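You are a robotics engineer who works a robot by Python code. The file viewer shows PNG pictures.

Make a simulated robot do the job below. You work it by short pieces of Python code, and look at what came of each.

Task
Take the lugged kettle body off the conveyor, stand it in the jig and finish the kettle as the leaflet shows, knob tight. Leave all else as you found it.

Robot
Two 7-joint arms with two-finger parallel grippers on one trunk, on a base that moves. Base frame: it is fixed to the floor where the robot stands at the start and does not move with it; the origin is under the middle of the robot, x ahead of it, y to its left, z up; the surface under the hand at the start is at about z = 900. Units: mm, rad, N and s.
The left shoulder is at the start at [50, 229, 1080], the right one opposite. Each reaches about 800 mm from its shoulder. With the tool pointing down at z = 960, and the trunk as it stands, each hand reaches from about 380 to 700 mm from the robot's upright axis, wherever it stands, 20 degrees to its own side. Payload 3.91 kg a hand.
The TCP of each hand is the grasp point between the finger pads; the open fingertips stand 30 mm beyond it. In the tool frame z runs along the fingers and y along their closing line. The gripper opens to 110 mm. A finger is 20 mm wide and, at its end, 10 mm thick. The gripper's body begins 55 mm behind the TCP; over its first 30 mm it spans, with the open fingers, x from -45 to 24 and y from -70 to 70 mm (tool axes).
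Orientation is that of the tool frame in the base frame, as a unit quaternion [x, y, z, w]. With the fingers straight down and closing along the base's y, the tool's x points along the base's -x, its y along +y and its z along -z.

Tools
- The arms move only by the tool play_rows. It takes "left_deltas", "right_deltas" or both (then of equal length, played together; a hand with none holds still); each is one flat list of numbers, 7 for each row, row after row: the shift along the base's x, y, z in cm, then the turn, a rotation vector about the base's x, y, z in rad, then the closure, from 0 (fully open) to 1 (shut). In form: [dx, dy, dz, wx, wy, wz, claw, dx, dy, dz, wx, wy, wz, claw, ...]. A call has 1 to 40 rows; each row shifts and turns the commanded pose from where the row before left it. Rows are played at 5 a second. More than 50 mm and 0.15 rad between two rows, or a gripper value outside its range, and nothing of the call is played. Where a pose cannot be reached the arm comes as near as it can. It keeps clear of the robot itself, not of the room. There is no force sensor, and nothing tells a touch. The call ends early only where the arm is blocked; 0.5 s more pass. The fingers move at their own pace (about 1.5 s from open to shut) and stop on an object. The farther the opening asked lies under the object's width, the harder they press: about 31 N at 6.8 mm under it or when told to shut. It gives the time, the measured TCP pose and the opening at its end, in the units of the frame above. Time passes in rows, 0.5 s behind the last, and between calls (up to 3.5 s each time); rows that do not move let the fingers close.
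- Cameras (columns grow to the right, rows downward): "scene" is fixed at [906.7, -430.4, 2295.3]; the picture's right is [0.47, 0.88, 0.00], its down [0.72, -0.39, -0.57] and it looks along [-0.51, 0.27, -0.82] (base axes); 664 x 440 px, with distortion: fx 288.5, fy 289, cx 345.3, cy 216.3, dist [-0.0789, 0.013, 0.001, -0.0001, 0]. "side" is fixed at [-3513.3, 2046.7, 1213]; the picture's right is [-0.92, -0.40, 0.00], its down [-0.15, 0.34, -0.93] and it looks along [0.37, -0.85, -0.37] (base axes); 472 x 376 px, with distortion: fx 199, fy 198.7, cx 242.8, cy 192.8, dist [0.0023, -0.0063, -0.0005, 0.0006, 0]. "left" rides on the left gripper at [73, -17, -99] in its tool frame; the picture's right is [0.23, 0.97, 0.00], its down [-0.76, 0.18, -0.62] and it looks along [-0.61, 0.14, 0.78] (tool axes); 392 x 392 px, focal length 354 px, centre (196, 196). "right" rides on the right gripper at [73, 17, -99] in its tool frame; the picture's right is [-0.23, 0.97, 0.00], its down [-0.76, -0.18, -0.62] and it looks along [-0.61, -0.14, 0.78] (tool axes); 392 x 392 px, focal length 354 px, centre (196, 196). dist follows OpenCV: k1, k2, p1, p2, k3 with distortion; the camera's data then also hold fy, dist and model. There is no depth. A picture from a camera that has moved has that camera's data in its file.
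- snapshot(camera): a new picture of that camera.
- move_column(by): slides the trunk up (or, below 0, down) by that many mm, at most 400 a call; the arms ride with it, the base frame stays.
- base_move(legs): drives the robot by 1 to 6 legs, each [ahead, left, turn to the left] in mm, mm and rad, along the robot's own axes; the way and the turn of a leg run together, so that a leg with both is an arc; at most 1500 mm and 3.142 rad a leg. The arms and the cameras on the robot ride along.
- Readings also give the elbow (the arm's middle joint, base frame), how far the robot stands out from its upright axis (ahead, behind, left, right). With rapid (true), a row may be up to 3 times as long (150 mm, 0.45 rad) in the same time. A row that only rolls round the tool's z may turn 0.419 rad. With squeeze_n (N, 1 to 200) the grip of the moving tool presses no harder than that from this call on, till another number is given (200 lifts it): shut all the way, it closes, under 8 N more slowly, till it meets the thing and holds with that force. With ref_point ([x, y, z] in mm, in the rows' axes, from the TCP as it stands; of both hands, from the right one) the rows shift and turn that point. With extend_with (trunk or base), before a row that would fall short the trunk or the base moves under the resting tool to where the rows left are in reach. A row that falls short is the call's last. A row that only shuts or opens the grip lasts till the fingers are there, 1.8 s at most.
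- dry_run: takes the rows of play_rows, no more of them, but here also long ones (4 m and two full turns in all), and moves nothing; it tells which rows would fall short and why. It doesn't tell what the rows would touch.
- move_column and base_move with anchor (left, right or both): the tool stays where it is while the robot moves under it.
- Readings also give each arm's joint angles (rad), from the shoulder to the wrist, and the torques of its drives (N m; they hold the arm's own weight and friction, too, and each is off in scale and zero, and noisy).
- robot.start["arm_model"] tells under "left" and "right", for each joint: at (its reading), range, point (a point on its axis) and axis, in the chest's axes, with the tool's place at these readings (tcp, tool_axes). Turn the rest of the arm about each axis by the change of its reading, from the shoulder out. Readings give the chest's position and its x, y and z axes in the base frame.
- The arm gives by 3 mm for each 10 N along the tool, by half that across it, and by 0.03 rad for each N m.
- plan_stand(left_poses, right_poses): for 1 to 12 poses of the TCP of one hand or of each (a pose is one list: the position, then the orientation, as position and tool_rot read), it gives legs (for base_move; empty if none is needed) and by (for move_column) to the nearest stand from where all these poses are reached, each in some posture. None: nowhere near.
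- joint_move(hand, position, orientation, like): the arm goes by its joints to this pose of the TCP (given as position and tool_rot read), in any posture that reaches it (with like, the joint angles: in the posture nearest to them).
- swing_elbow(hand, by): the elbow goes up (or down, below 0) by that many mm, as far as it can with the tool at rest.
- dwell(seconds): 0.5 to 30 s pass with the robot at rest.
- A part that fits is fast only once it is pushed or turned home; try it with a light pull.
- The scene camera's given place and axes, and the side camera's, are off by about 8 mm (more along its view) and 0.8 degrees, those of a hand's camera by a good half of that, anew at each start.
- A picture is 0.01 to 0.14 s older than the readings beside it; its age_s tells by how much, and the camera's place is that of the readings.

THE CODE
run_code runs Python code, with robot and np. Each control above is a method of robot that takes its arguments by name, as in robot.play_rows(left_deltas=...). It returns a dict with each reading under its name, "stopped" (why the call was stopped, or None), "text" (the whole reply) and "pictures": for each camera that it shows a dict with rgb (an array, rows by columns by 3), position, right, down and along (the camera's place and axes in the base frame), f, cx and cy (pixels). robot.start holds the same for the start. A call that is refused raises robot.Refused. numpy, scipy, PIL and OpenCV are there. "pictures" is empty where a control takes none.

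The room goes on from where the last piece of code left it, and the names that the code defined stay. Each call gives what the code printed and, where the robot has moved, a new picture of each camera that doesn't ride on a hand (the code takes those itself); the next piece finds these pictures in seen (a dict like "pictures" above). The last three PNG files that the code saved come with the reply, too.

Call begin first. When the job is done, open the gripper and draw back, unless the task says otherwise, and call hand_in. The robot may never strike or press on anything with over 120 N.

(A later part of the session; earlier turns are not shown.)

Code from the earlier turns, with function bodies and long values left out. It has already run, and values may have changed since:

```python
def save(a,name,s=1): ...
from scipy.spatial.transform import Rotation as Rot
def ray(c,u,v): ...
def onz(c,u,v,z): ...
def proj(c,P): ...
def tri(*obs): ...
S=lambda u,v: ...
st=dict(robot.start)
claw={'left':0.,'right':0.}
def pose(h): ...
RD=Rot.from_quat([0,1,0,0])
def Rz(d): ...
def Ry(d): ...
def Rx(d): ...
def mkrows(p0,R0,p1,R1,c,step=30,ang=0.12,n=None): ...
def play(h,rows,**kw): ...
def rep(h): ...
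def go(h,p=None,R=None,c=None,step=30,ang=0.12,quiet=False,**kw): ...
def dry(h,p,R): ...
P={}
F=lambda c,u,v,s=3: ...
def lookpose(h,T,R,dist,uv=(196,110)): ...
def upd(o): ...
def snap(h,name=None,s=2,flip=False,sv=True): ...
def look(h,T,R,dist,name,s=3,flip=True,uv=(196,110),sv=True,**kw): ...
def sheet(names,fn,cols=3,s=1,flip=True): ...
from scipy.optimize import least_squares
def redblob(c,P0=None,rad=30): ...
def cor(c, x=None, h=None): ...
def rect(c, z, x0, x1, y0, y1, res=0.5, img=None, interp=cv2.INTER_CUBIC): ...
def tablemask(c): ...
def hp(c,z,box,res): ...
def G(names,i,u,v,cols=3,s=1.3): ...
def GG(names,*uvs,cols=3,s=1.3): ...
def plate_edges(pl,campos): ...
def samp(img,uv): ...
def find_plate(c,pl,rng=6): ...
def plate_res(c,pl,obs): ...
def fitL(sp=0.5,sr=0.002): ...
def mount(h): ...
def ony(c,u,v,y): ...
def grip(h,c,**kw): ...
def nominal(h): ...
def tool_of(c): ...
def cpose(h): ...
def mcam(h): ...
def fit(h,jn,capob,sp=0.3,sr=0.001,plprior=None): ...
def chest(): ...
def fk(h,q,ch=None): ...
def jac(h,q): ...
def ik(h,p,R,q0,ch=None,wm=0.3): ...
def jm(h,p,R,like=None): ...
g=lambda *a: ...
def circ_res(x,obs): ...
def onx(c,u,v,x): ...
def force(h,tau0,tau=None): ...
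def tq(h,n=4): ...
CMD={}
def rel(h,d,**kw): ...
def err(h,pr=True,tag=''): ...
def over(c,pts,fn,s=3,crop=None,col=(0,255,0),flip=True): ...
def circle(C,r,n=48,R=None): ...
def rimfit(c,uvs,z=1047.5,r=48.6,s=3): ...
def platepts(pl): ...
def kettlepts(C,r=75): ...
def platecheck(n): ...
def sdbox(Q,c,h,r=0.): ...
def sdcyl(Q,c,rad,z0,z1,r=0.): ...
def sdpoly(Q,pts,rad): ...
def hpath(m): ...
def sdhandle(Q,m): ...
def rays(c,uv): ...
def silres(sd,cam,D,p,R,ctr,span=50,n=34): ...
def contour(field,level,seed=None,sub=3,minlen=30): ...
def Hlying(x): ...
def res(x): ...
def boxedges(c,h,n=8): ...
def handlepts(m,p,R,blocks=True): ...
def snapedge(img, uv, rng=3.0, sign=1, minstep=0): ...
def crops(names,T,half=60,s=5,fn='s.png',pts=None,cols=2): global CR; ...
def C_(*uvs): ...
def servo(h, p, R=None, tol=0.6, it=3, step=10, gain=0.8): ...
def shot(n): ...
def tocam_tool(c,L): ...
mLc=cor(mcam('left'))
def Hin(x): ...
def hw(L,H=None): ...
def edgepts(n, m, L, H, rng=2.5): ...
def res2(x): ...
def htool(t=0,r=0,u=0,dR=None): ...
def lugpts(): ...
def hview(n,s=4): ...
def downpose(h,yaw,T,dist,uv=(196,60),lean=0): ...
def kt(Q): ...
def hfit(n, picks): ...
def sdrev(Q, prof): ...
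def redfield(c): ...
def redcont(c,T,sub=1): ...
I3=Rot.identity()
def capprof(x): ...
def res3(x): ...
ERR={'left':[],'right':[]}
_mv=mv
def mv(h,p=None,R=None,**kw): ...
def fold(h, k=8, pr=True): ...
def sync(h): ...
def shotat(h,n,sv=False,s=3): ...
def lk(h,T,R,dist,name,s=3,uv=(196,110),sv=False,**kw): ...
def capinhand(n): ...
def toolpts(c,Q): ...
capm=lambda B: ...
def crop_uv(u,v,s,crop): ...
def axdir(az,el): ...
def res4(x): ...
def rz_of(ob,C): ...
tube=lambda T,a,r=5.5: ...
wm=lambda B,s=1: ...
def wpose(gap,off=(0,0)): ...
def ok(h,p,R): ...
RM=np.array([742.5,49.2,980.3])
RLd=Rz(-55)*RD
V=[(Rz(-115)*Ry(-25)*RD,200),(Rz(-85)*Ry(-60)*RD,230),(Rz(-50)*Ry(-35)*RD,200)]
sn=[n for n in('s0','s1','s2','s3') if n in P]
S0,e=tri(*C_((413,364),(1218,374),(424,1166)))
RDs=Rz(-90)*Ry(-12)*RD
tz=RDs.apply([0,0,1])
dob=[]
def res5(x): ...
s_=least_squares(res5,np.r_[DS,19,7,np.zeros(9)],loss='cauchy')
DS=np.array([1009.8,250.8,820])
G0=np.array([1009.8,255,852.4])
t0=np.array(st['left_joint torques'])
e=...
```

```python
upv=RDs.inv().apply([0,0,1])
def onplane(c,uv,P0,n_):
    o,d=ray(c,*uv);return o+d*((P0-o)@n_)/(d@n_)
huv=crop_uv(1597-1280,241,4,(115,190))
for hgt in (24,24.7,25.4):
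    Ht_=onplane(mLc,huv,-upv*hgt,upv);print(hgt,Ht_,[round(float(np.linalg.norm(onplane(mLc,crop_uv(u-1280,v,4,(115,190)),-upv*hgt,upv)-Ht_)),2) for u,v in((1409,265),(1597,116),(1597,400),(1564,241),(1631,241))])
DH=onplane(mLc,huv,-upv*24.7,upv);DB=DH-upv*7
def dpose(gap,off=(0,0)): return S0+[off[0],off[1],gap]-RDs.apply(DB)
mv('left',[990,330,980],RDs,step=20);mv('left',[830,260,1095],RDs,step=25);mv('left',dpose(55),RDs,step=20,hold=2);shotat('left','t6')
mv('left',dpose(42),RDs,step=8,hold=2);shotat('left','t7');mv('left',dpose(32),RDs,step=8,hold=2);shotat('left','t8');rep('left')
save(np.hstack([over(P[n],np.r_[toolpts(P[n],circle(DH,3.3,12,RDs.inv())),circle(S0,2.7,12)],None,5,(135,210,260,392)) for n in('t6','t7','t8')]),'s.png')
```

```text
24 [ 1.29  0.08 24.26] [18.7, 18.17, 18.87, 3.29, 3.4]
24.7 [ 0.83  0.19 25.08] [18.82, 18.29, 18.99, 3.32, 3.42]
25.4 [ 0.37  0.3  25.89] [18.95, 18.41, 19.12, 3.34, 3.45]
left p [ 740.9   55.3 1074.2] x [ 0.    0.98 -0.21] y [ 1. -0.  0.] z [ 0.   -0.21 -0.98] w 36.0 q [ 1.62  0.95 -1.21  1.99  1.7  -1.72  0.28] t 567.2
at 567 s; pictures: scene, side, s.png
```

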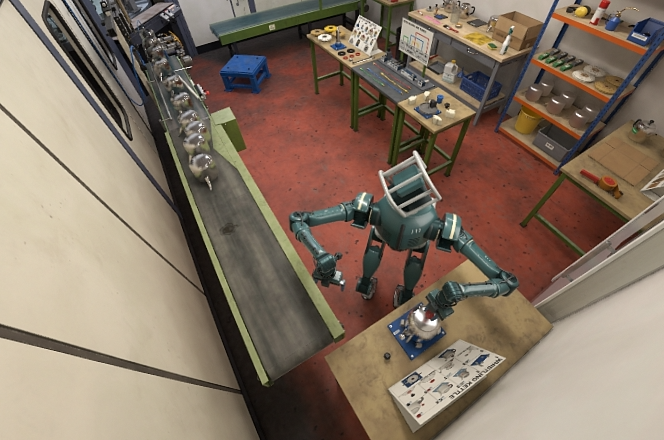

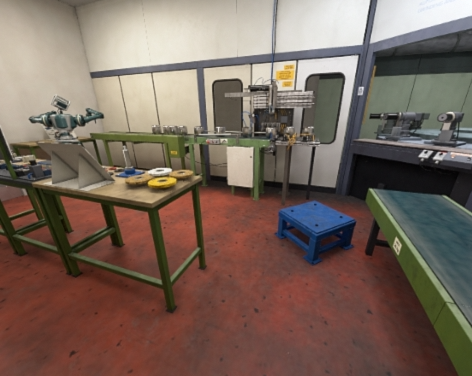

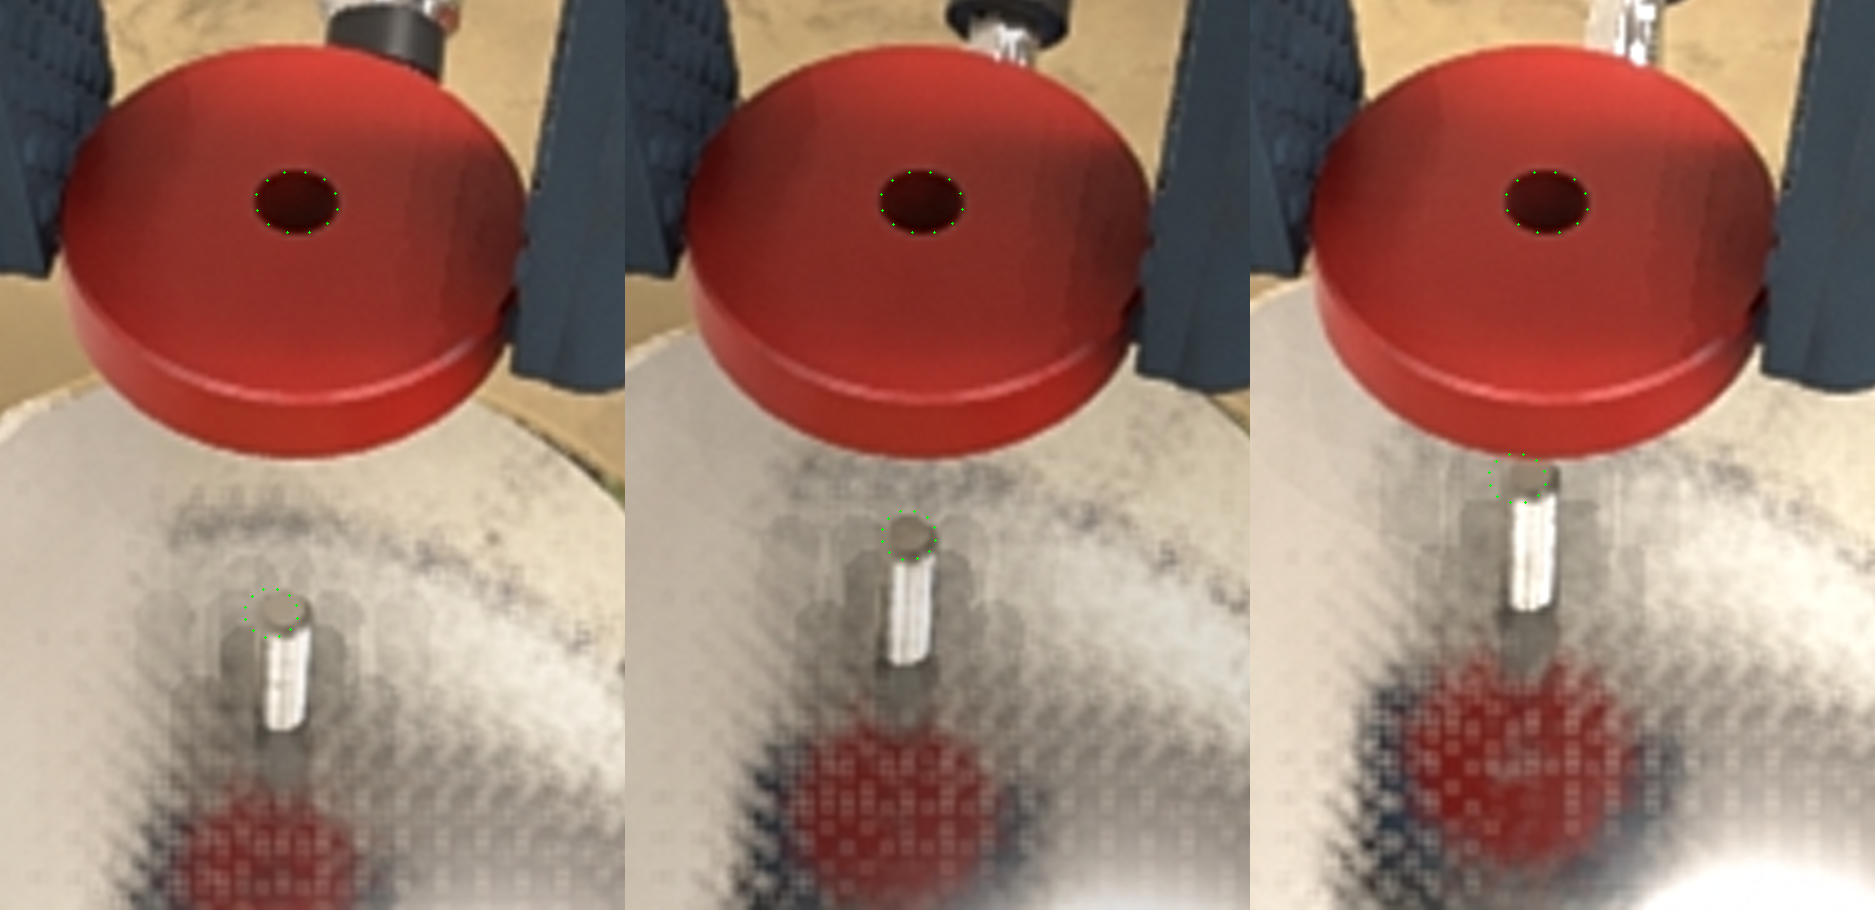

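```python
offs=[]
for gp,uv in ((55,(284,611)),(42,(284,536)),(32,(281,477))):
    Q=onplane(mLc,crop_uv(*uv,5,(135,210)),DB-upv*gp,upv);offs.append(RDs.apply(Q-DB)[:2]);print(gp,RDs.apply(Q-DB))
DO=np.mean(offs,0);print(DO, np.mean(np.array(ERR['left'][-6:]),0)[:3])
mv('left',dpose(4,DO),RDs,step=6,hold=1);t0=np.array(st['left_joint torques']);ns=[]
for gp in (1,-1,-3,-5,-7):
    _mv('left',dpose(gp,DO),RDs,step=2,hold=1);e,w=err('left',False);f=force('left',t0);print(gp,'err',e,'F',f)
    n='v%d'%(1-gp);snap('left',n,sv=False);ns.append(n)
    if f[2]>3.5:break
save(np.hstack([over(P[n],toolpts(P[n],circle(DH,3.3,12,RDs.inv())),None,5,(135,210,260,350)) for n in ns[-3:]]),'s.png')
```

```text
55 [ -0.94   0.09 -55.  ]
42 [ -0.44  -0.35 -42.  ]
32 [  0.15  -0.26 -32.  ]
[-0.41 -0.17] [-0.31  0.77  0.08]
1 err [0.25 0.54 0.71] F [ 0.34 -0.22  0.47]
-1 err [0.62 0.83 0.69] F [ 0.28 -0.74  3.06]
-3 err [ 1.16  0.74 -0.74] F [ 0.22 -0.88  0.02]
-5 err [ 0.07  0.97 -1.02] F [ 0.39 -0.51 -0.09]
-7 err [-0.24  1.35  0.43] F [ 0.37 -0.41  0.03]
at 572 s; pictures: scene, side, s.png
```

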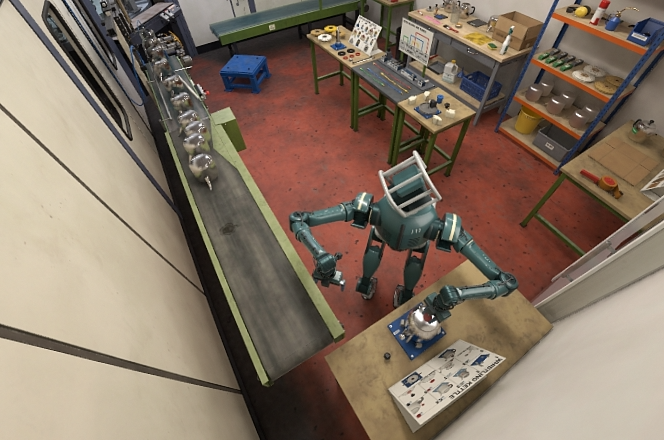

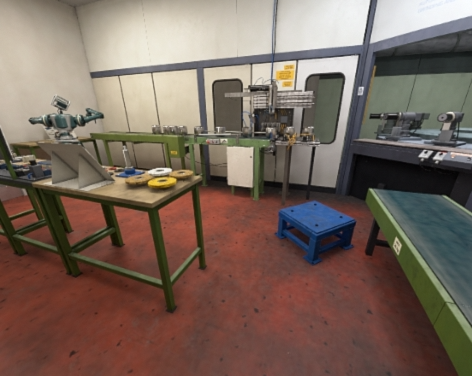

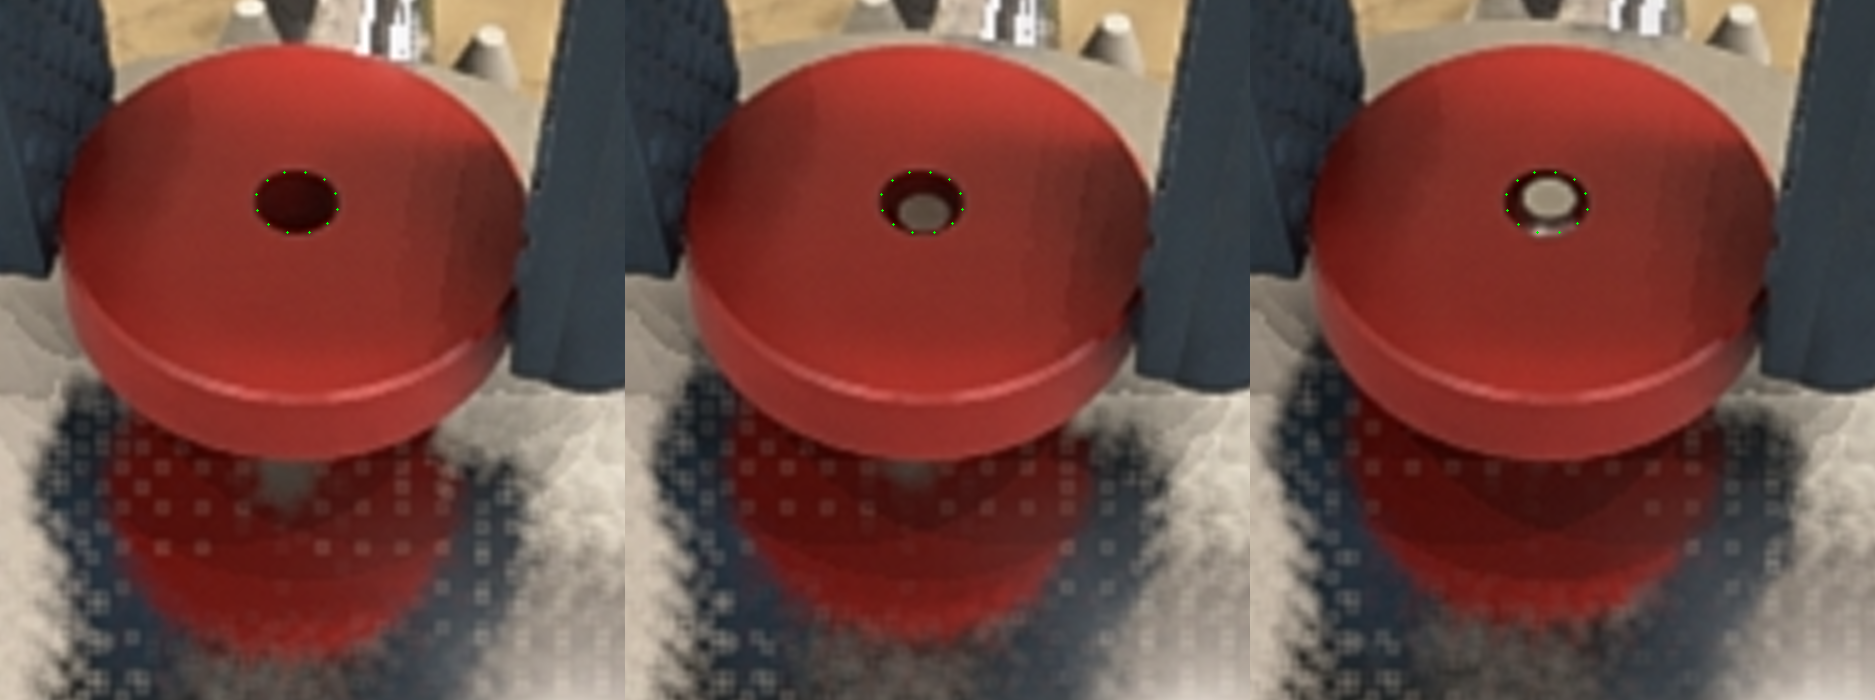

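```python
for gp in (-11,-15,-18,-20,-22,-24,-26):
    _mv('left',dpose(gp,DO),RDs,step=2,hold=1);e,w=err('left',False);f=force('left',t0);print(gp,'err',e,'F',f)
    if f[2]>8:break
snap('left','v20',sv=False)
for g2 in (gp+3,-19):
    _mv('left',dpose(g2,DO),RDs,step=2,hold=1);e,w=err('left',False);f=force('left',t0);print(g2,'err',e,'F',f)
snap('left','v21',sv=False)
_mv('left',dpose(-21,DO),RDs,step=2,hold=1)
grip('left',1-56/110);mv('left',dpose(25,DO),RDs,step=10,hold=1);snap('left','v22',sv=False)
save(np.hstack([over(P[n],[[0,0,-9e4]],None,4,(115,200,275,392)) for n in ('v20','v21','v22')]),'s.png')
```

```text
-11 err [ 0.46  0.75 -1.07] F [ 0.27 -0.53 -0.12]
-15 err [-0.4   0.65 -0.42] F [ 0.26 -0.27 -0.04]
-18 err [-0.16  1.88 -2.14] F [ 0.82 -0.97 -0.01]
-20 err [-0.09  1.86 -0.41] F [0.51 0.74 5.02]
-22 err [-0.18  1.84  1.53] F [1.12 0.08 5.99]
-24 err [-0.45 -0.43  6.08] F [1.22 0.07 9.72]
-21 err [-0.43 -0.38  3.02] F [-0.09 -2.2   6.3 ]
-19 err [-0.25  1.39 -0.89] F [-0.17 -2.88  2.  ]
left width 55.8
at 579 s; pictures: scene, side, s.png
```

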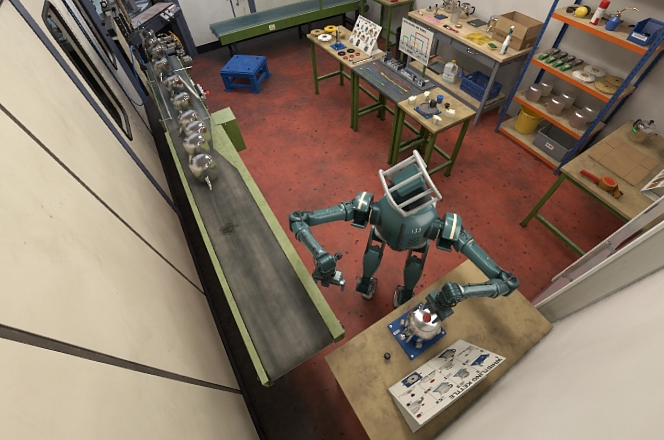

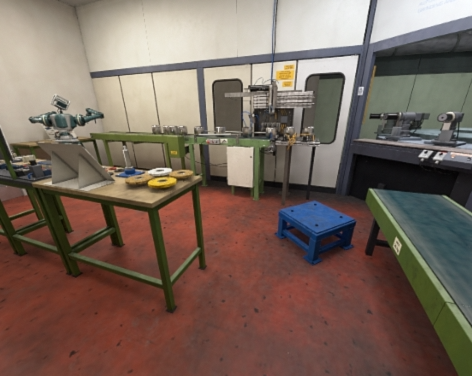

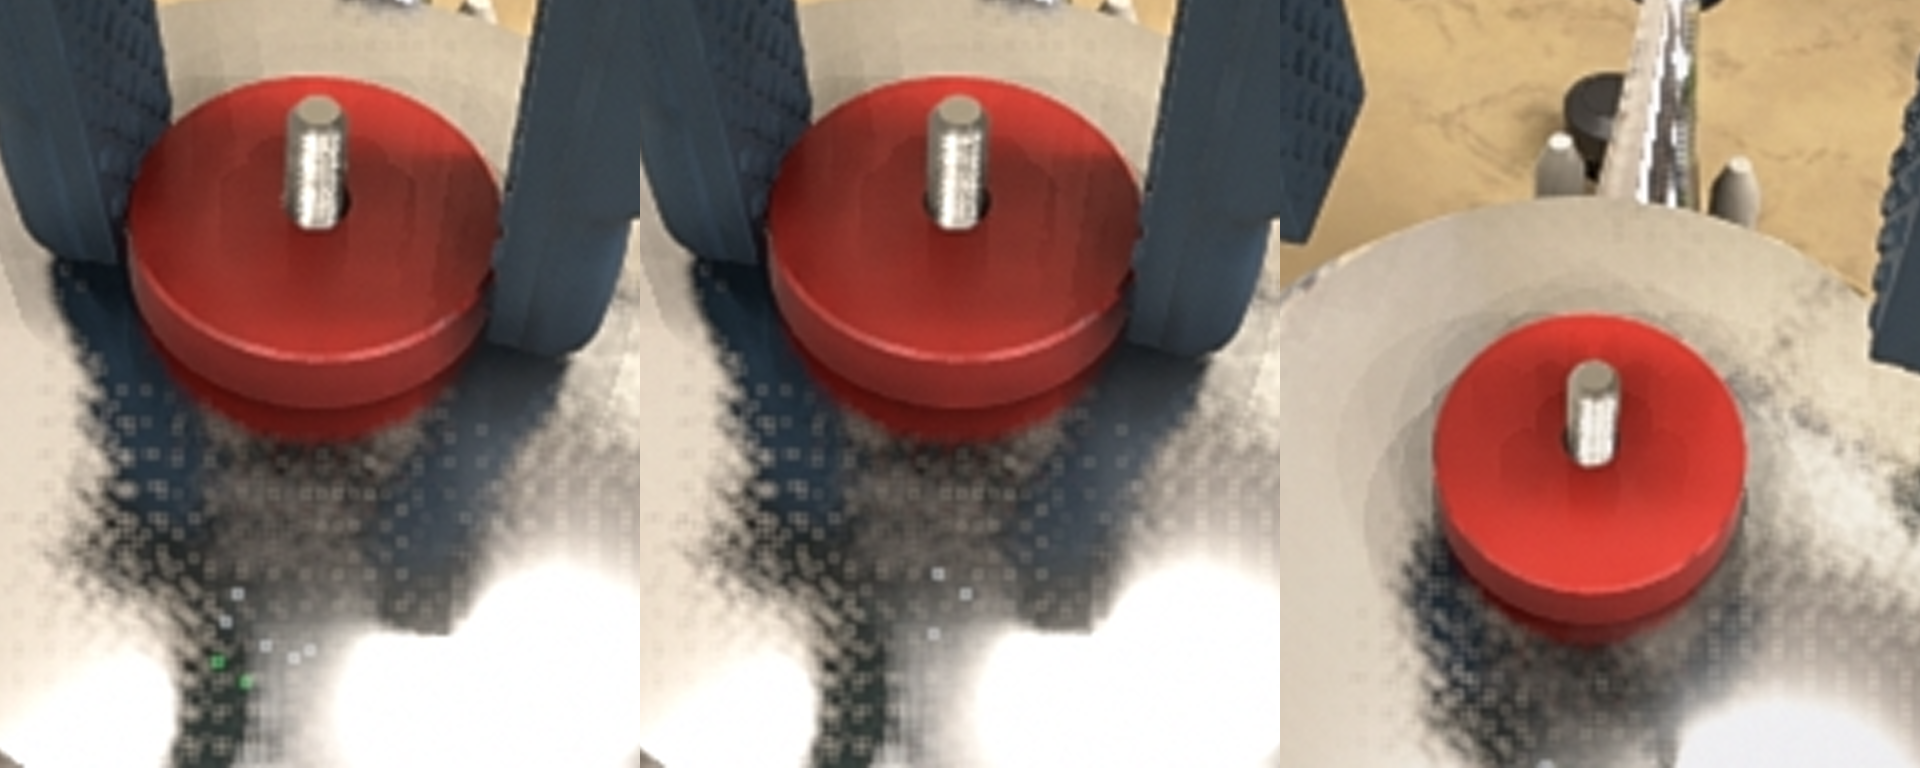

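```python
mv('left',[830,190,1100],Rz(-50)*RD,c=0)
upd(robot.move_column(by=70))
o=upd(robot.base_move(legs=[[0,0,0.79],[-50,-140,0]]));print(st['robot x, y, heading'],st['chest position'])
sync('left');sync('right');rep('left');rep('right')
K0=np.array([779.9,-160.9,848.4]);Kc=K0-[0,0,12]
mv('right',[730,-190,1050],RD)
V=[(RD,190),(Rz(60)*Ry(-25)*RD,190),(Rz(10)*Ry(-45)*RD,205),(Rz(125)*Ry(-10)*RD,190)]
for i,(R,d) in enumerate(V):
    p=lookpose('right',Kc,R,d);print(p,(p+R.apply([[0,70,30],[0,-70,30],[0,70,-55],[0,-70,-55]])).round().tolist())
```

```text
[244.7, 76.9, -0.005] [247.1, 77.8, 1208.8]
left p [ 638.3  440.5 1168.9] x [-1.    0.08 -0.  ] y [0.08 1.   0.  ] z [ 0.  0. -1.] w 109.9 q [ 1.69  1.25 -1.21  1.88  1.76 -2.    0.6 ] t 586.7
right p [ 690.9 -167.3 1179.1] x [-1. -0. -0.] y [-0.  1. -0.] z [ 0.  0. -1.] w 109.7 q [ 1.89  0.88 -1.48  1.73  1.83 -1.86  0.89] t 586.7
[ 774.21 -160.09  909.42] [[774.0, -90.0, 879.0], [774.0, -230.0, 879.0], [774.0, -90.0, 964.0], [774.0, -230.0, 964.0]]
[ 761.19 -191.69  900.17] [[707.0, -146.0, 873.0], [828.0, -216.0, 873.0], [689.0, -177.0, 950.0], [810.0, -247.0, 950.0]]
[ 710.92 -170.81  889.22] [[720.0, -98.0, 868.0], [744.0, -236.0, 868.0], [660.0, -109.0, 928.0], [685.0, -247.0, 928.0]]
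[ 789.72 -176.34  907.32] [[729.0, -212.0, 878.0], [844.0, -132.0, 878.0], [738.0, -224.0, 961.0], [853.0, -144.0, 961.0]]
at 588 s; pictures: scene, side
```

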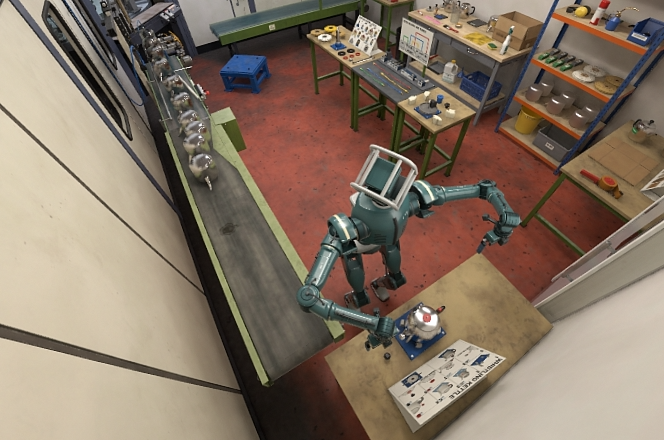

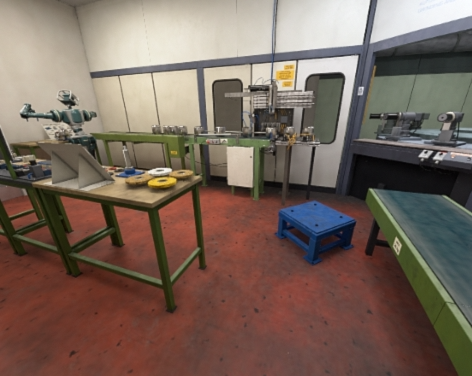

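```python
mv('right',[730,-90,1110],RD)
Rv=Rz(-90)*Ry(-60)*RD;Tw=np.array([730,-90,1215])
p=lookpose('left',Tw,Rv,430);print(p)
mv('left',[700,380,1190],Rz(-50)*Ry(-30)*RD)
if ok('left',p,Rv):
    c=lk('left',Tw,Rv,430,'z0')
    pr,Rr_=cpose('right')
    g_=[pr+Rr_.apply([x,0,z]) for x in(-65,-45,0) for z in range(-200,31,10)]
    over(c,g_,'z0.png',4,(60,120,330,392))
```

```text
[ 706.69  213.96 1269.14]
at 594 s; pictures: scene, side, z0.png
```

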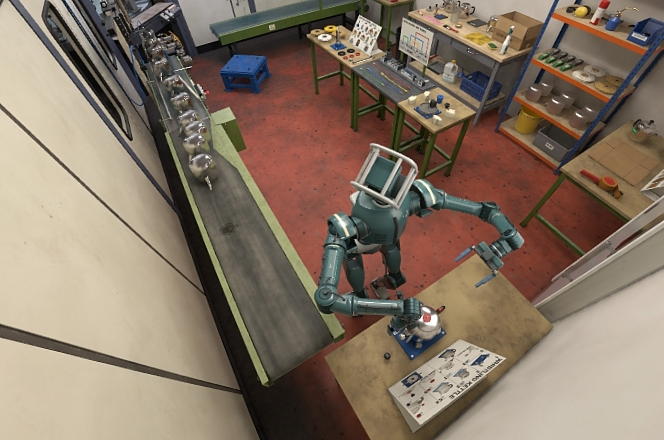

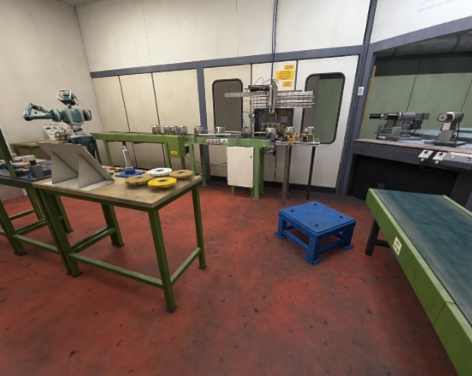

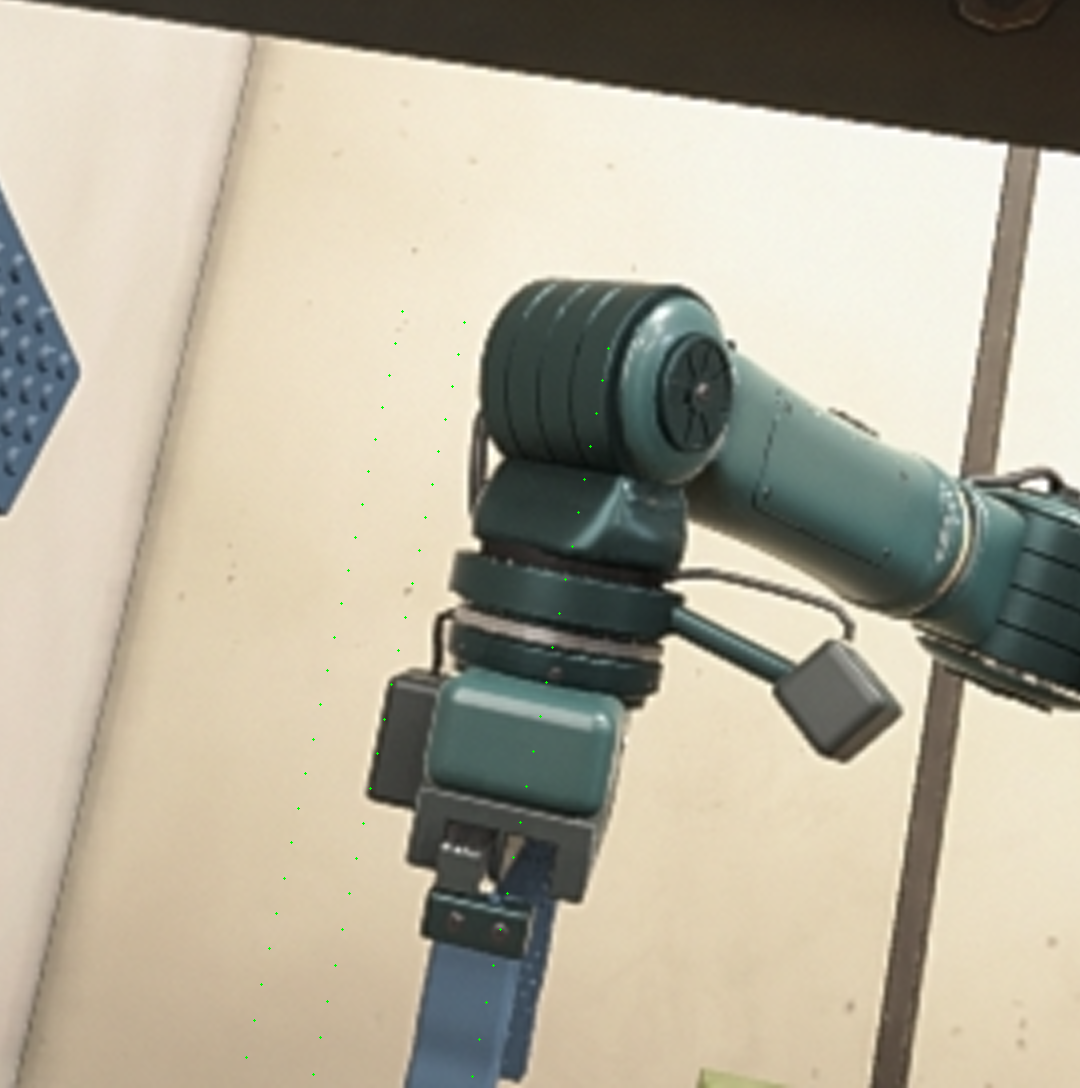

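```python
rep('right');rep('left')
print(CMD, claw)
print(st.keys())
```

```text
right p [ 730.1  -89.7 1109.8] x [-1. -0. -0.] y [-0.  1. -0.] z [ 0.  0. -1.] w 109.7 q [ 1.76  0.65 -1.55  1.64  1.72 -1.69  0.98] t 594.0
left p [ 706.7  212.4 1270.7] x [ 0.    0.5  -0.87] y [ 1. -0. -0.] z [-0.01 -0.87 -0.5 ] w 109.9 q [ 1.44  0.88 -0.88  1.66  2.24 -1.36 -0.68] t 594.0
{'right': [array([ 730.,  -90., 1110.]), Rotation.from_matrix(array([[-1.,  0.,  0.],
                            [ 0.,  1.,  0.],
                            [ 0.,  0., -1.]]))], 'left': [array([ 706.69,  213.96, 1269.14]), Rotation.from_matrix(array([[-0.  ,  1.  ,  0.  ],
                            [ 0.5 ,  0.  , -0.87],
                            [-0.87,  0.  , -0.5 ]]))]} {'left': 0, 'right': 0}
dict_keys(['stopped', 'text', 't', 'left_position', 'left_tool_rot', 'left_width', 'left_joint angles', 'left_joint torques', 'left_elbow', 'right_position', 'right_tool_rot', 'right_width', 'right_joint angles', 'right_joint torques', 'right_elbow', 'trunk travel left (down, up)', 'robot x, y, heading', 'stands out', 'chest position', 'chest axes', 'pictures', 'arm_model', "left joints allow a turn about the tool's z of", 'taken', 'left hand out of reach, approached as far as the arm can', "right joints allow a turn about the tool's z of", 'right hand out of reach, approached as far as the arm can', 'stopped (right hand)', 'stopped in leg 1'])
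at 594 s; pictures: none, as the robot has not moved
```

```python
RK=Rz(90)*RD
print(ok('right',[780,-175,1080],RK))
mv('right',[760,-160,1110],RK,hold=1)
rep('right')
print(ok('right',[780,-161,864],RK))
mv('right',[780,-165,1040],RK,hold=2)
rep('right')
c=snap('right','kn1',sv=False)
over(c,np.vstack([circle(K0,15),circle([K0[0],K0[1],820],7.5)]),'s.png',3)
```

```text
True
right p [ 760.  -160.4 1110.2] x [ 0. -1. -0.] y [-1. -0.  0.] z [-0.  0. -1.] w 109.7 q [ 1.71  0.75 -1.5   1.5   1.67 -1.74 -0.81] t 597.6
True
right p [ 780.3 -166.1 1038.1] x [ 0. -1. -0.] y [-1.   -0.    0.01] z [-0.01  0.   -1.  ] w 109.7 q [ 1.59  0.72 -1.54  1.43  1.59 -1.62 -0.87] t 598.8
at 599 s; pictures: scene, side, s.png
```

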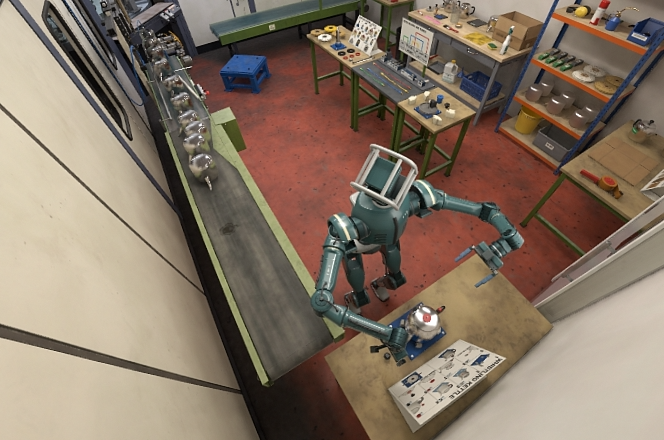

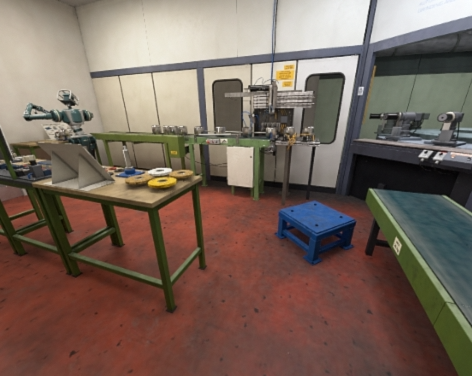

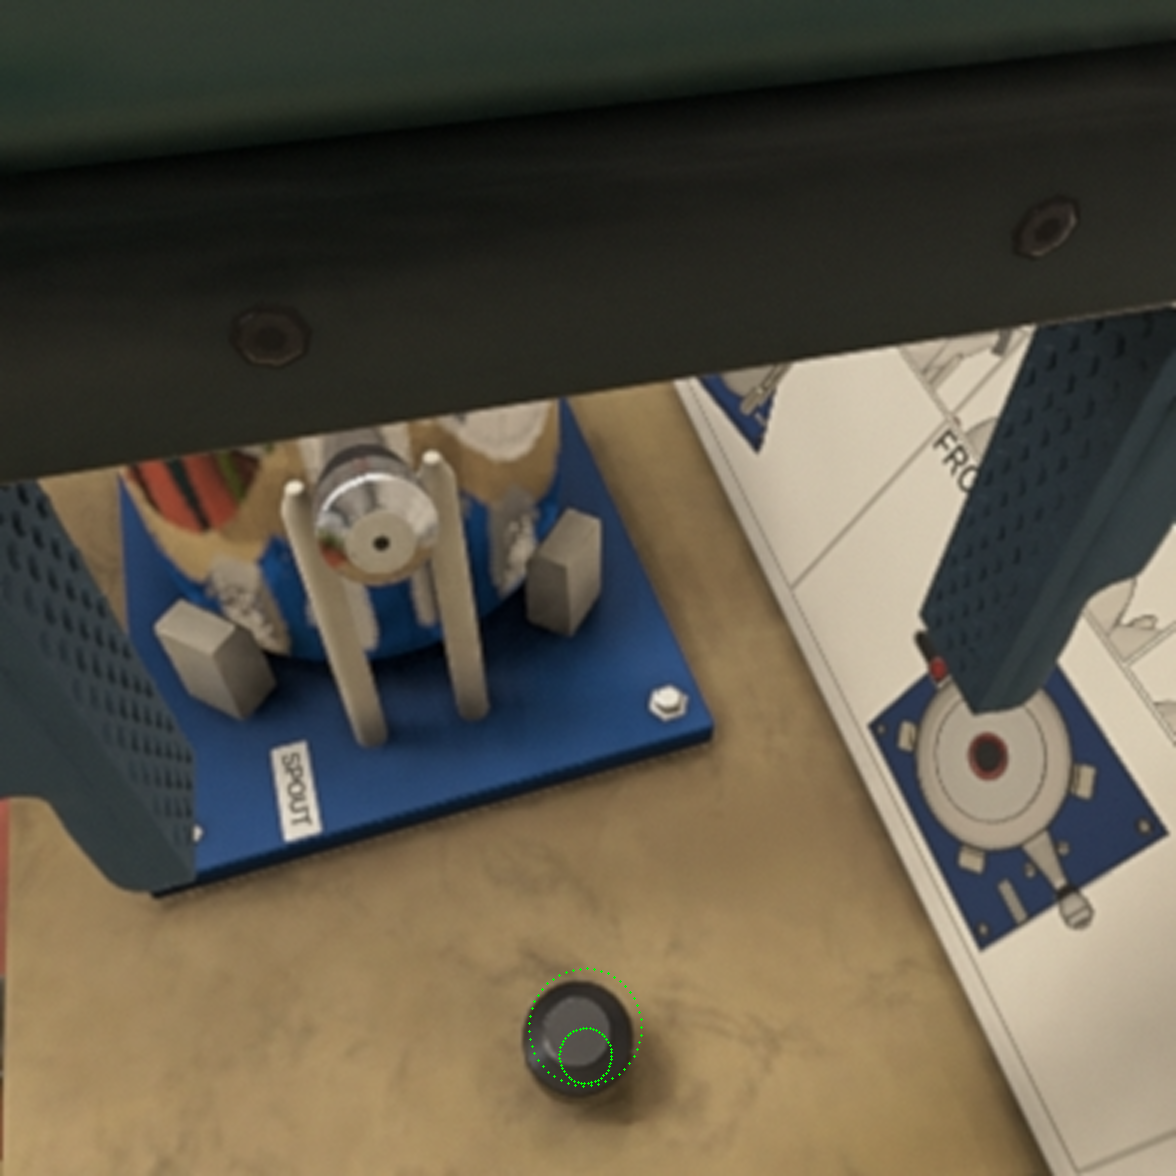

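```python
shotat('right','kn1',False)
mv('right',[780,-180,975],RK,hold=2); shotat('right','kn2',False); rep('right')
mv('right',[780,-200,920],RK,hold=2); shotat('right','kn3',False); rep('right')
mv('right',[780,-235,905],RK,hold=2); shotat('right','kn4',False); rep('right')
crops(['kn1','kn2','kn3','kn4'],K0-[0,0,10],half=60,s=6,pts=np.vstack([circle(K0,9)]))
```

```text
right p [ 778.8 -180.5  976.5] x [-0. -1. -0.] y [-1. -0.  0.] z [-0.  0. -1.] w 109.7 q [ 1.48  0.75 -1.57  1.43  1.52 -1.5  -0.9 ] t 599.9
right p [ 778.2 -199.5  919.5] x [ 0. -1. -0.] y [-1. -0.  0.] z [-0.  0. -1.] w 109.7 q [ 1.42  0.77 -1.64  1.38  1.5  -1.38 -0.95] t 600.9
right p [ 779.6 -234.9  903.9] x [ 0. -1. -0.] y [-1. -0.  0.] z [-0.  0. -1.] w 109.7 q [ 1.39  0.81 -1.63  1.34  1.5  -1.35 -1.04] t 601.7
at 602 s; pictures: scene, side, s.png
```

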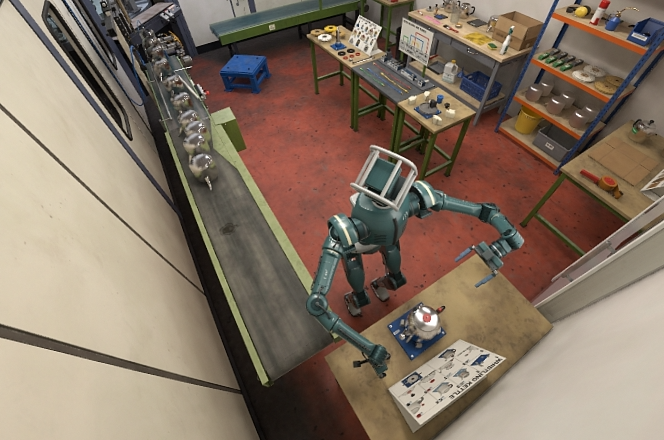

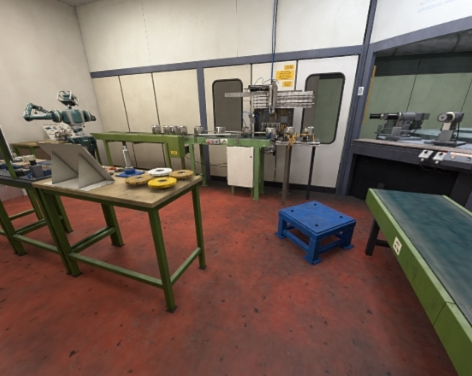

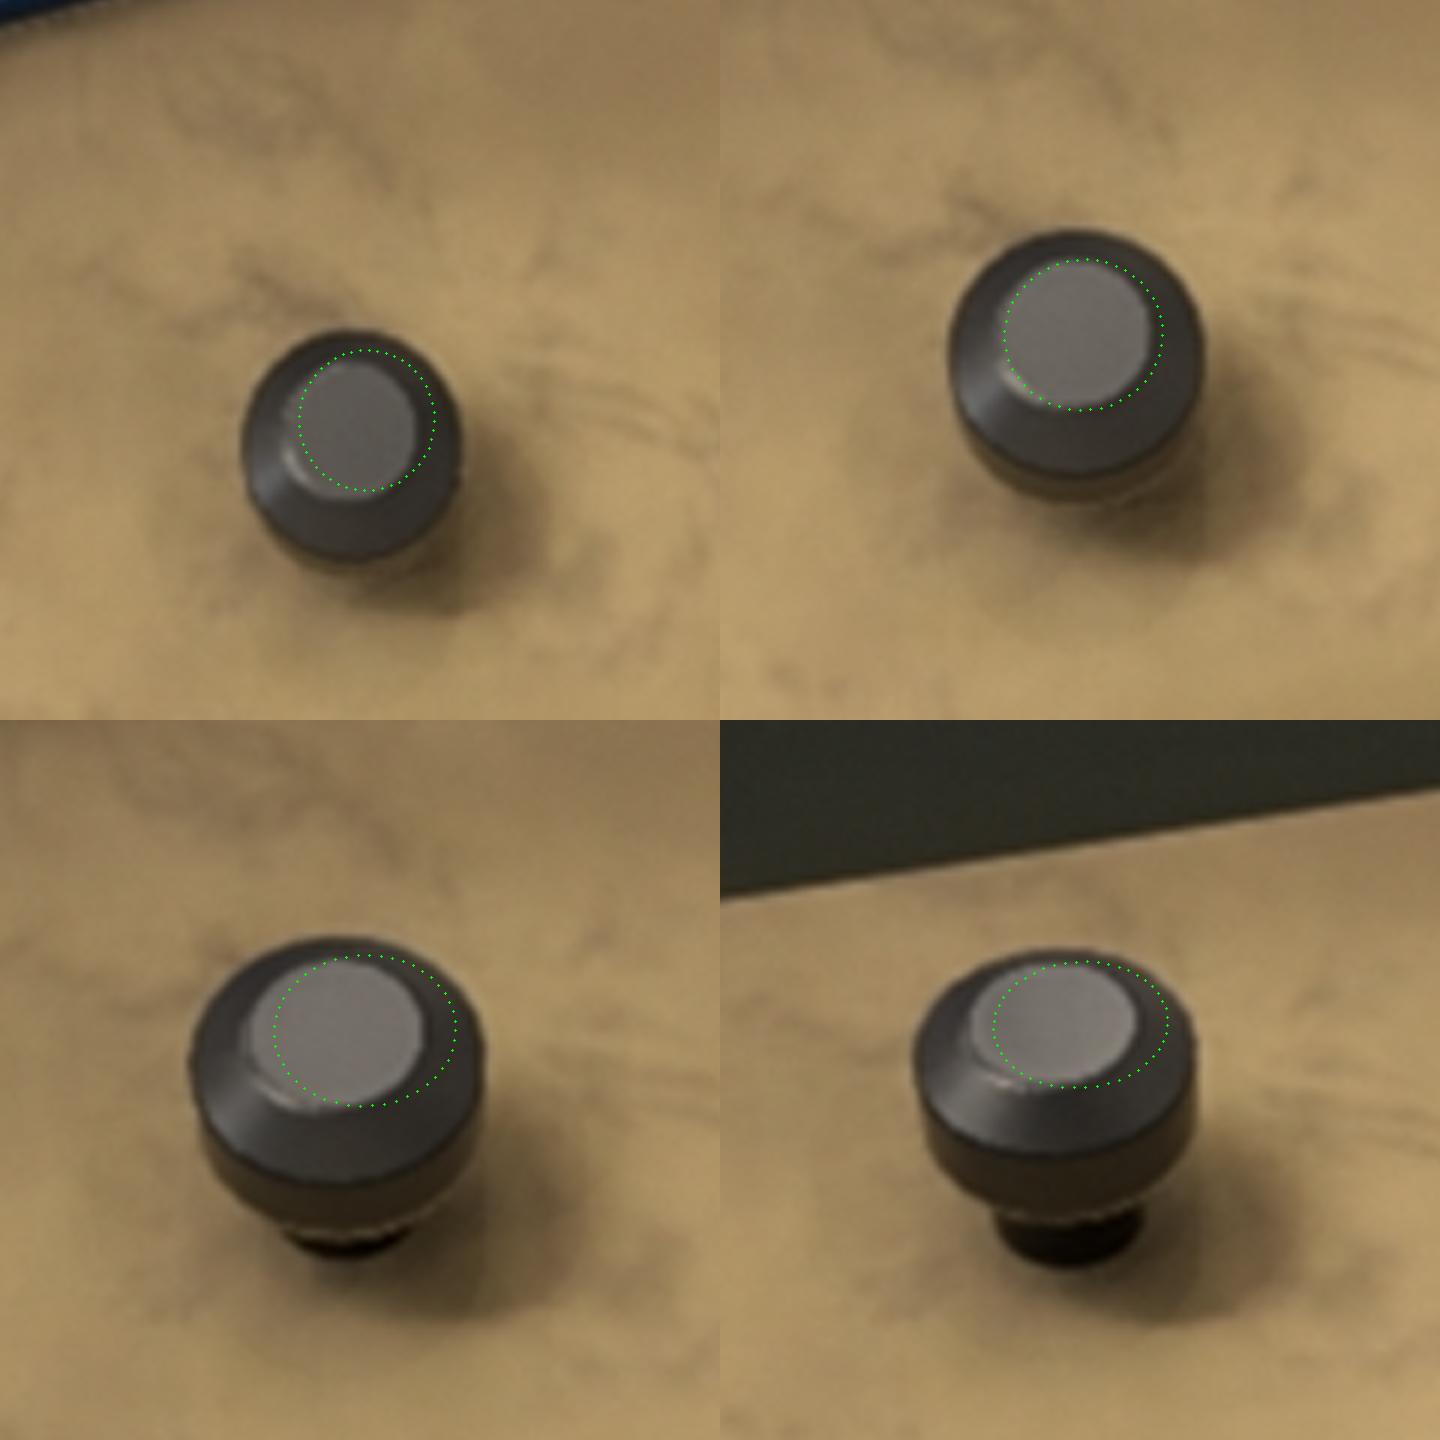

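```python
ob=C_((351,428),(1074,334),(337,1033),(1053,1022))
print(tri(*ob))
for o_ in ob: print(onz(*o_,848))
for n in ['kn1','kn2','kn3','kn4']:
    p,R=tool_of(P[n]);print(n,p-P[n]['cmd'][0],np.degrees((R*P[n]['cmd'][1].inv()).as_rotvec()))
Kt=onz(*ob[3],848)
print('kn4',[rz_of(o_,Kt) for o_ in C_((1055,1085),(1058,1153),(1062,1215),(1068,1268))])
Kt3=onz(*ob[2],848)
print('kn3',[rz_of(o_,Kt3) for o_ in C_((338,1105),(340,1183),(343,1230),(345,1258))])
for pr_,z in [(((914,1070),(1198,1070)),843),(((996,1215),(1144,1215)),820),(((190,1070),(487,1070)),843)]:
    a,b=[onz(*o_,z) for o_ in C_(*pr_)];print(np.linalg.norm(a-b),(a+b)/2)
```

```text
(array([ 777.55, -161.88,  850.17]), array([0.22, 1.2 , 0.6 , 0.58]))
[ 777.66 -161.49  848.  ]
[ 778.88 -160.63  848.  ]
[ 777.17 -160.57  848.  ]
[ 777.21 -159.76  848.  ]
kn1 [-0.13 -2.23 -0.75] [0.1  0.24 0.01]
kn2 [ 0.78 -1.6   1.34] [0.23 0.18 0.01]
kn3 [-1.52 -0.33  0.47] [ 0.1   0.18 -0.  ]
kn4 [-1.92 -0.36 -0.3 ] [0.19 0.14 0.06]
kn4 [(0.4, 838.3), (0.8, 827.1), (1.0, 816.1), (0.9, 806.0)]
kn3 [(0.4, 834.7), (0.8, 818.7), (0.8, 808.1), (0.9, 801.5)]
29.77146847656695 [ 776.82 -161.87  843.  ]
16.71627808672008 [ 776.77 -162.95  820.  ]
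29.885401005025347 [ 776.9  -161.64  843.  ]
at 602 s; pictures: none, as the robot has not moved
```

```python
def zcyl(ob,C,r):
    o,d=ray(*ob);q=(o-C)[:2];a=d[:2]@d[:2];b=2*q@d[:2];c_=q@q-r*r;t=(-b-np.sqrt(b*b-4*a*c_))/(2*a);return o[2]+t*d[2]
for ZT in [848,849,850]:
    Kt=onz(*ob[3],ZT);Kt3=onz(*ob[2],ZT)
    print(ZT,Kt,[round(zcyl(o_,Kt,r),1) for o_,r in zip(C_((1055,1085),(1058,1153),(1062,1215),(1068,1268)),[8.3,15,15,8.3])],
      Kt3,[round(zcyl(o_,Kt3,r),1) for o_,r in zip(C_((338,1105),(340,1183),(343,1230),(345,1258)),[8.3,15,15,8.3])])
def knobpts(C):
    C=np.array(C,float)
    return np.vstack([circle(C,8.5),circle(C-[0,0,6],15),circle(C-[0,0,14],15),circle(C-[0,0,28],8.3)])
crops(['kn1','kn2','kn3','kn4'],K0-[0,0,10],half=60,s=6,pts=knobpts([777.3,-160.5,848.3]))
```

```text
848 [ 777.21 -159.76  848.  ] [np.float64(847.4), np.float64(844.7), np.float64(834.7), np.float64(816.8)] [ 777.17 -160.57  848.  ] [np.float64(847.9), np.float64(844.6), np.float64(835.3), np.float64(816.9)]
849 [ 777.1  -160.72  849.  ] [np.float64(848.5), np.float64(845.8), np.float64(835.9), np.float64(818.1)] [ 777.07 -161.23  849.  ] [np.float64(849.0), np.float64(845.7), np.float64(836.6), np.float64(818.2)]
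850 [ 776.99 -161.68  850.  ] [np.float64(849.6), np.float64(846.9), np.float64(837.1), np.float64(819.3)] [ 776.97 -161.9   850.  ] [np.float64(850.0), np.float64(846.9), np.float64(837.8), np.float64(819.5)]
at 602 s; pictures: s.png
```

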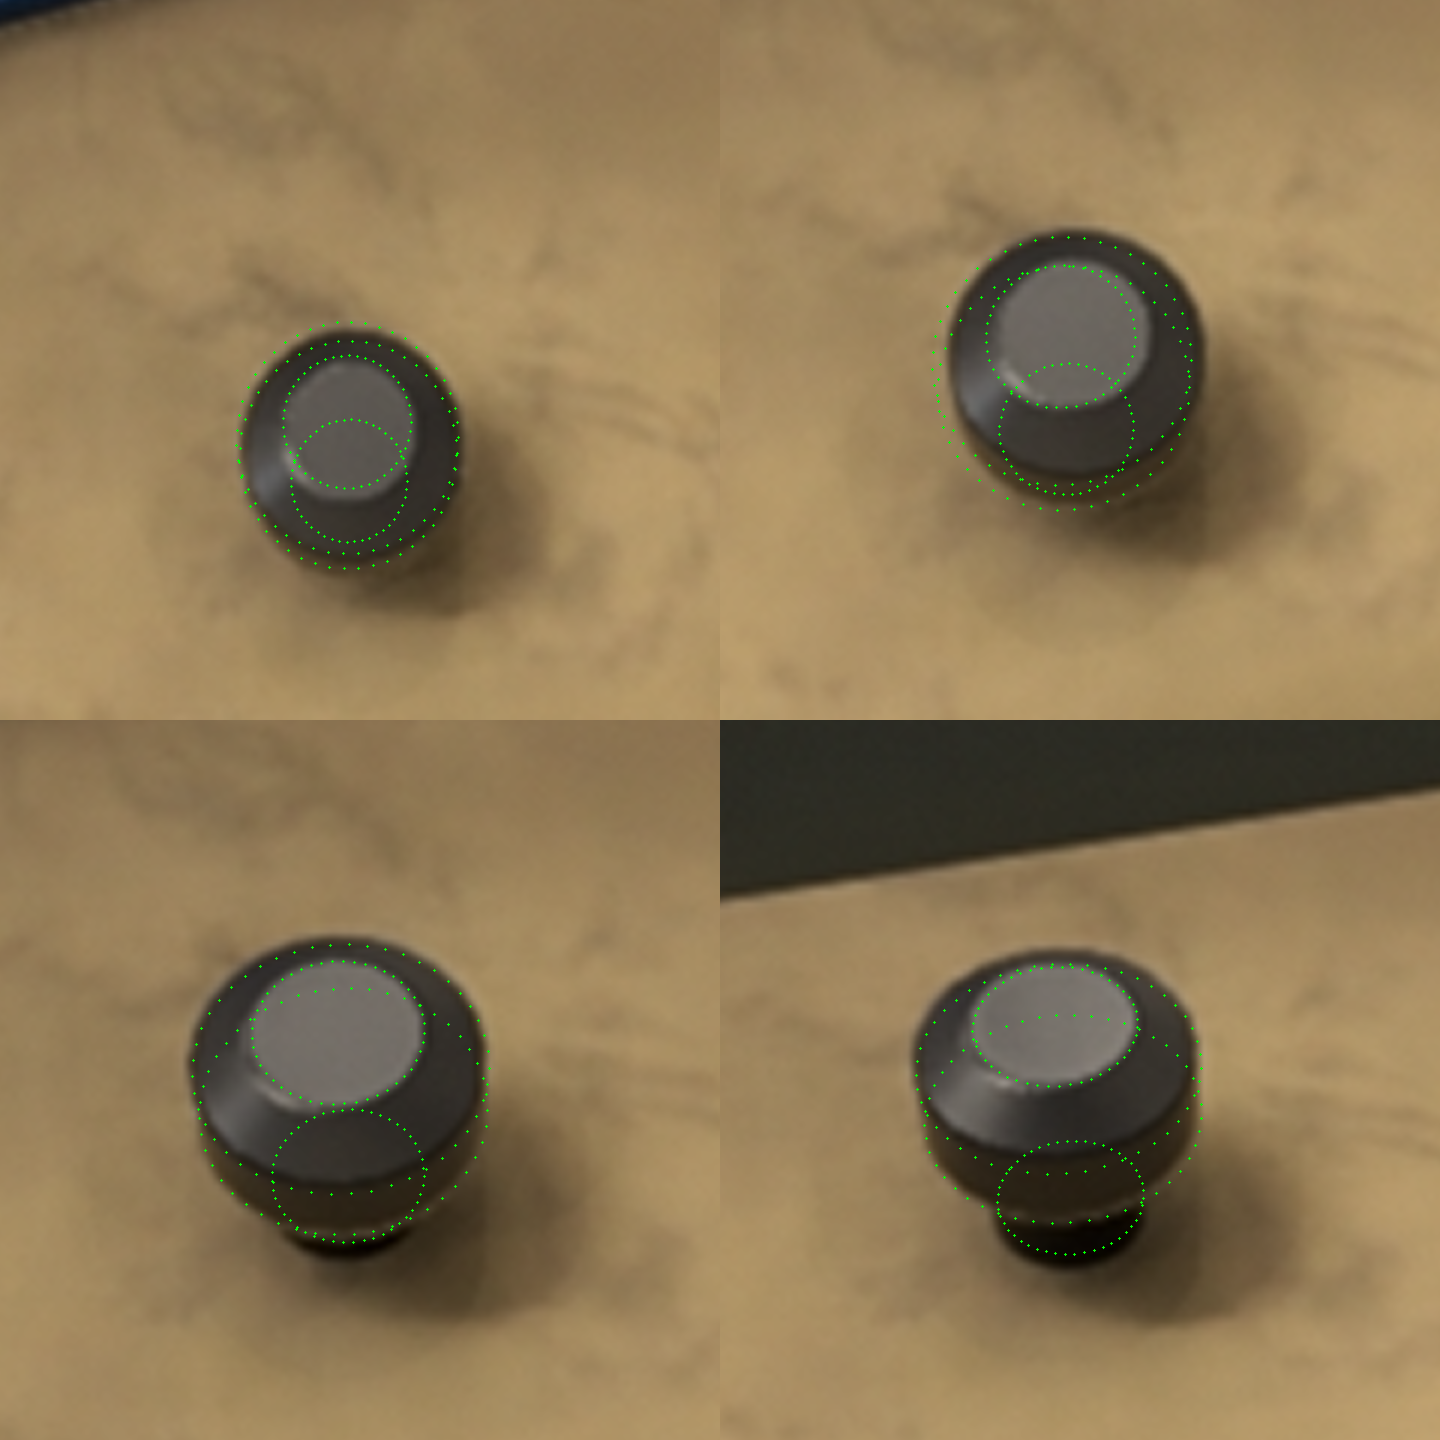

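```python
K1=np.array([777.7,-161.8,850.3])
def knobpts(C,R=None):
    C=np.array(C,float);R=Rot.identity() if R is None else R
    return C+R.apply(np.vstack([circle([0,0,0],8.5),circle([0,0,-3.3],15),circle([0,0,-13],15),circle([0,0,-30.5],8.3)]))
mv('right',[778.5,-200,895],RK,c=0.5,hold=2)
t0=np.array(st['right_joint torques'])
mv('right',[778.5,-161.5,895],RK,step=10,hold=2); shotat('right','kn5',False); rep('right');print(force('right',t0))
mv('right',[778.5,-161.5,863],RK,step=8,hold=2); shotat('right','kn6',False); rep('right');print(force('right',t0))
crops(['kn5','kn6'],K1-[0,0,10],half=80,s=5,pts=knobpts(K1))
save(P['kn6']['rgb'][::-1,::-1],'s2.png',2)
```

```text
right p [ 777.2 -160.8  895. ] x [-0. -1. -0.] y [-1. -0.  0.] z [-0.  0. -1.] w 55.5 q [ 1.37  0.68 -1.64  1.37  1.46 -1.35 -0.87] t 604.0
[ 0.01  0.2  -0.99]
right p [ 778.  -161.2  863.4] x [-0. -1. -0.] y [-1. -0.  0.] z [-0.  0. -1.] w 55.5 q [ 1.31  0.66 -1.65  1.32  1.43 -1.29 -0.89] t 605.4
[-0.51  0.08  1.01]
at 605 s; pictures: scene, side, s.png, s2.png
```

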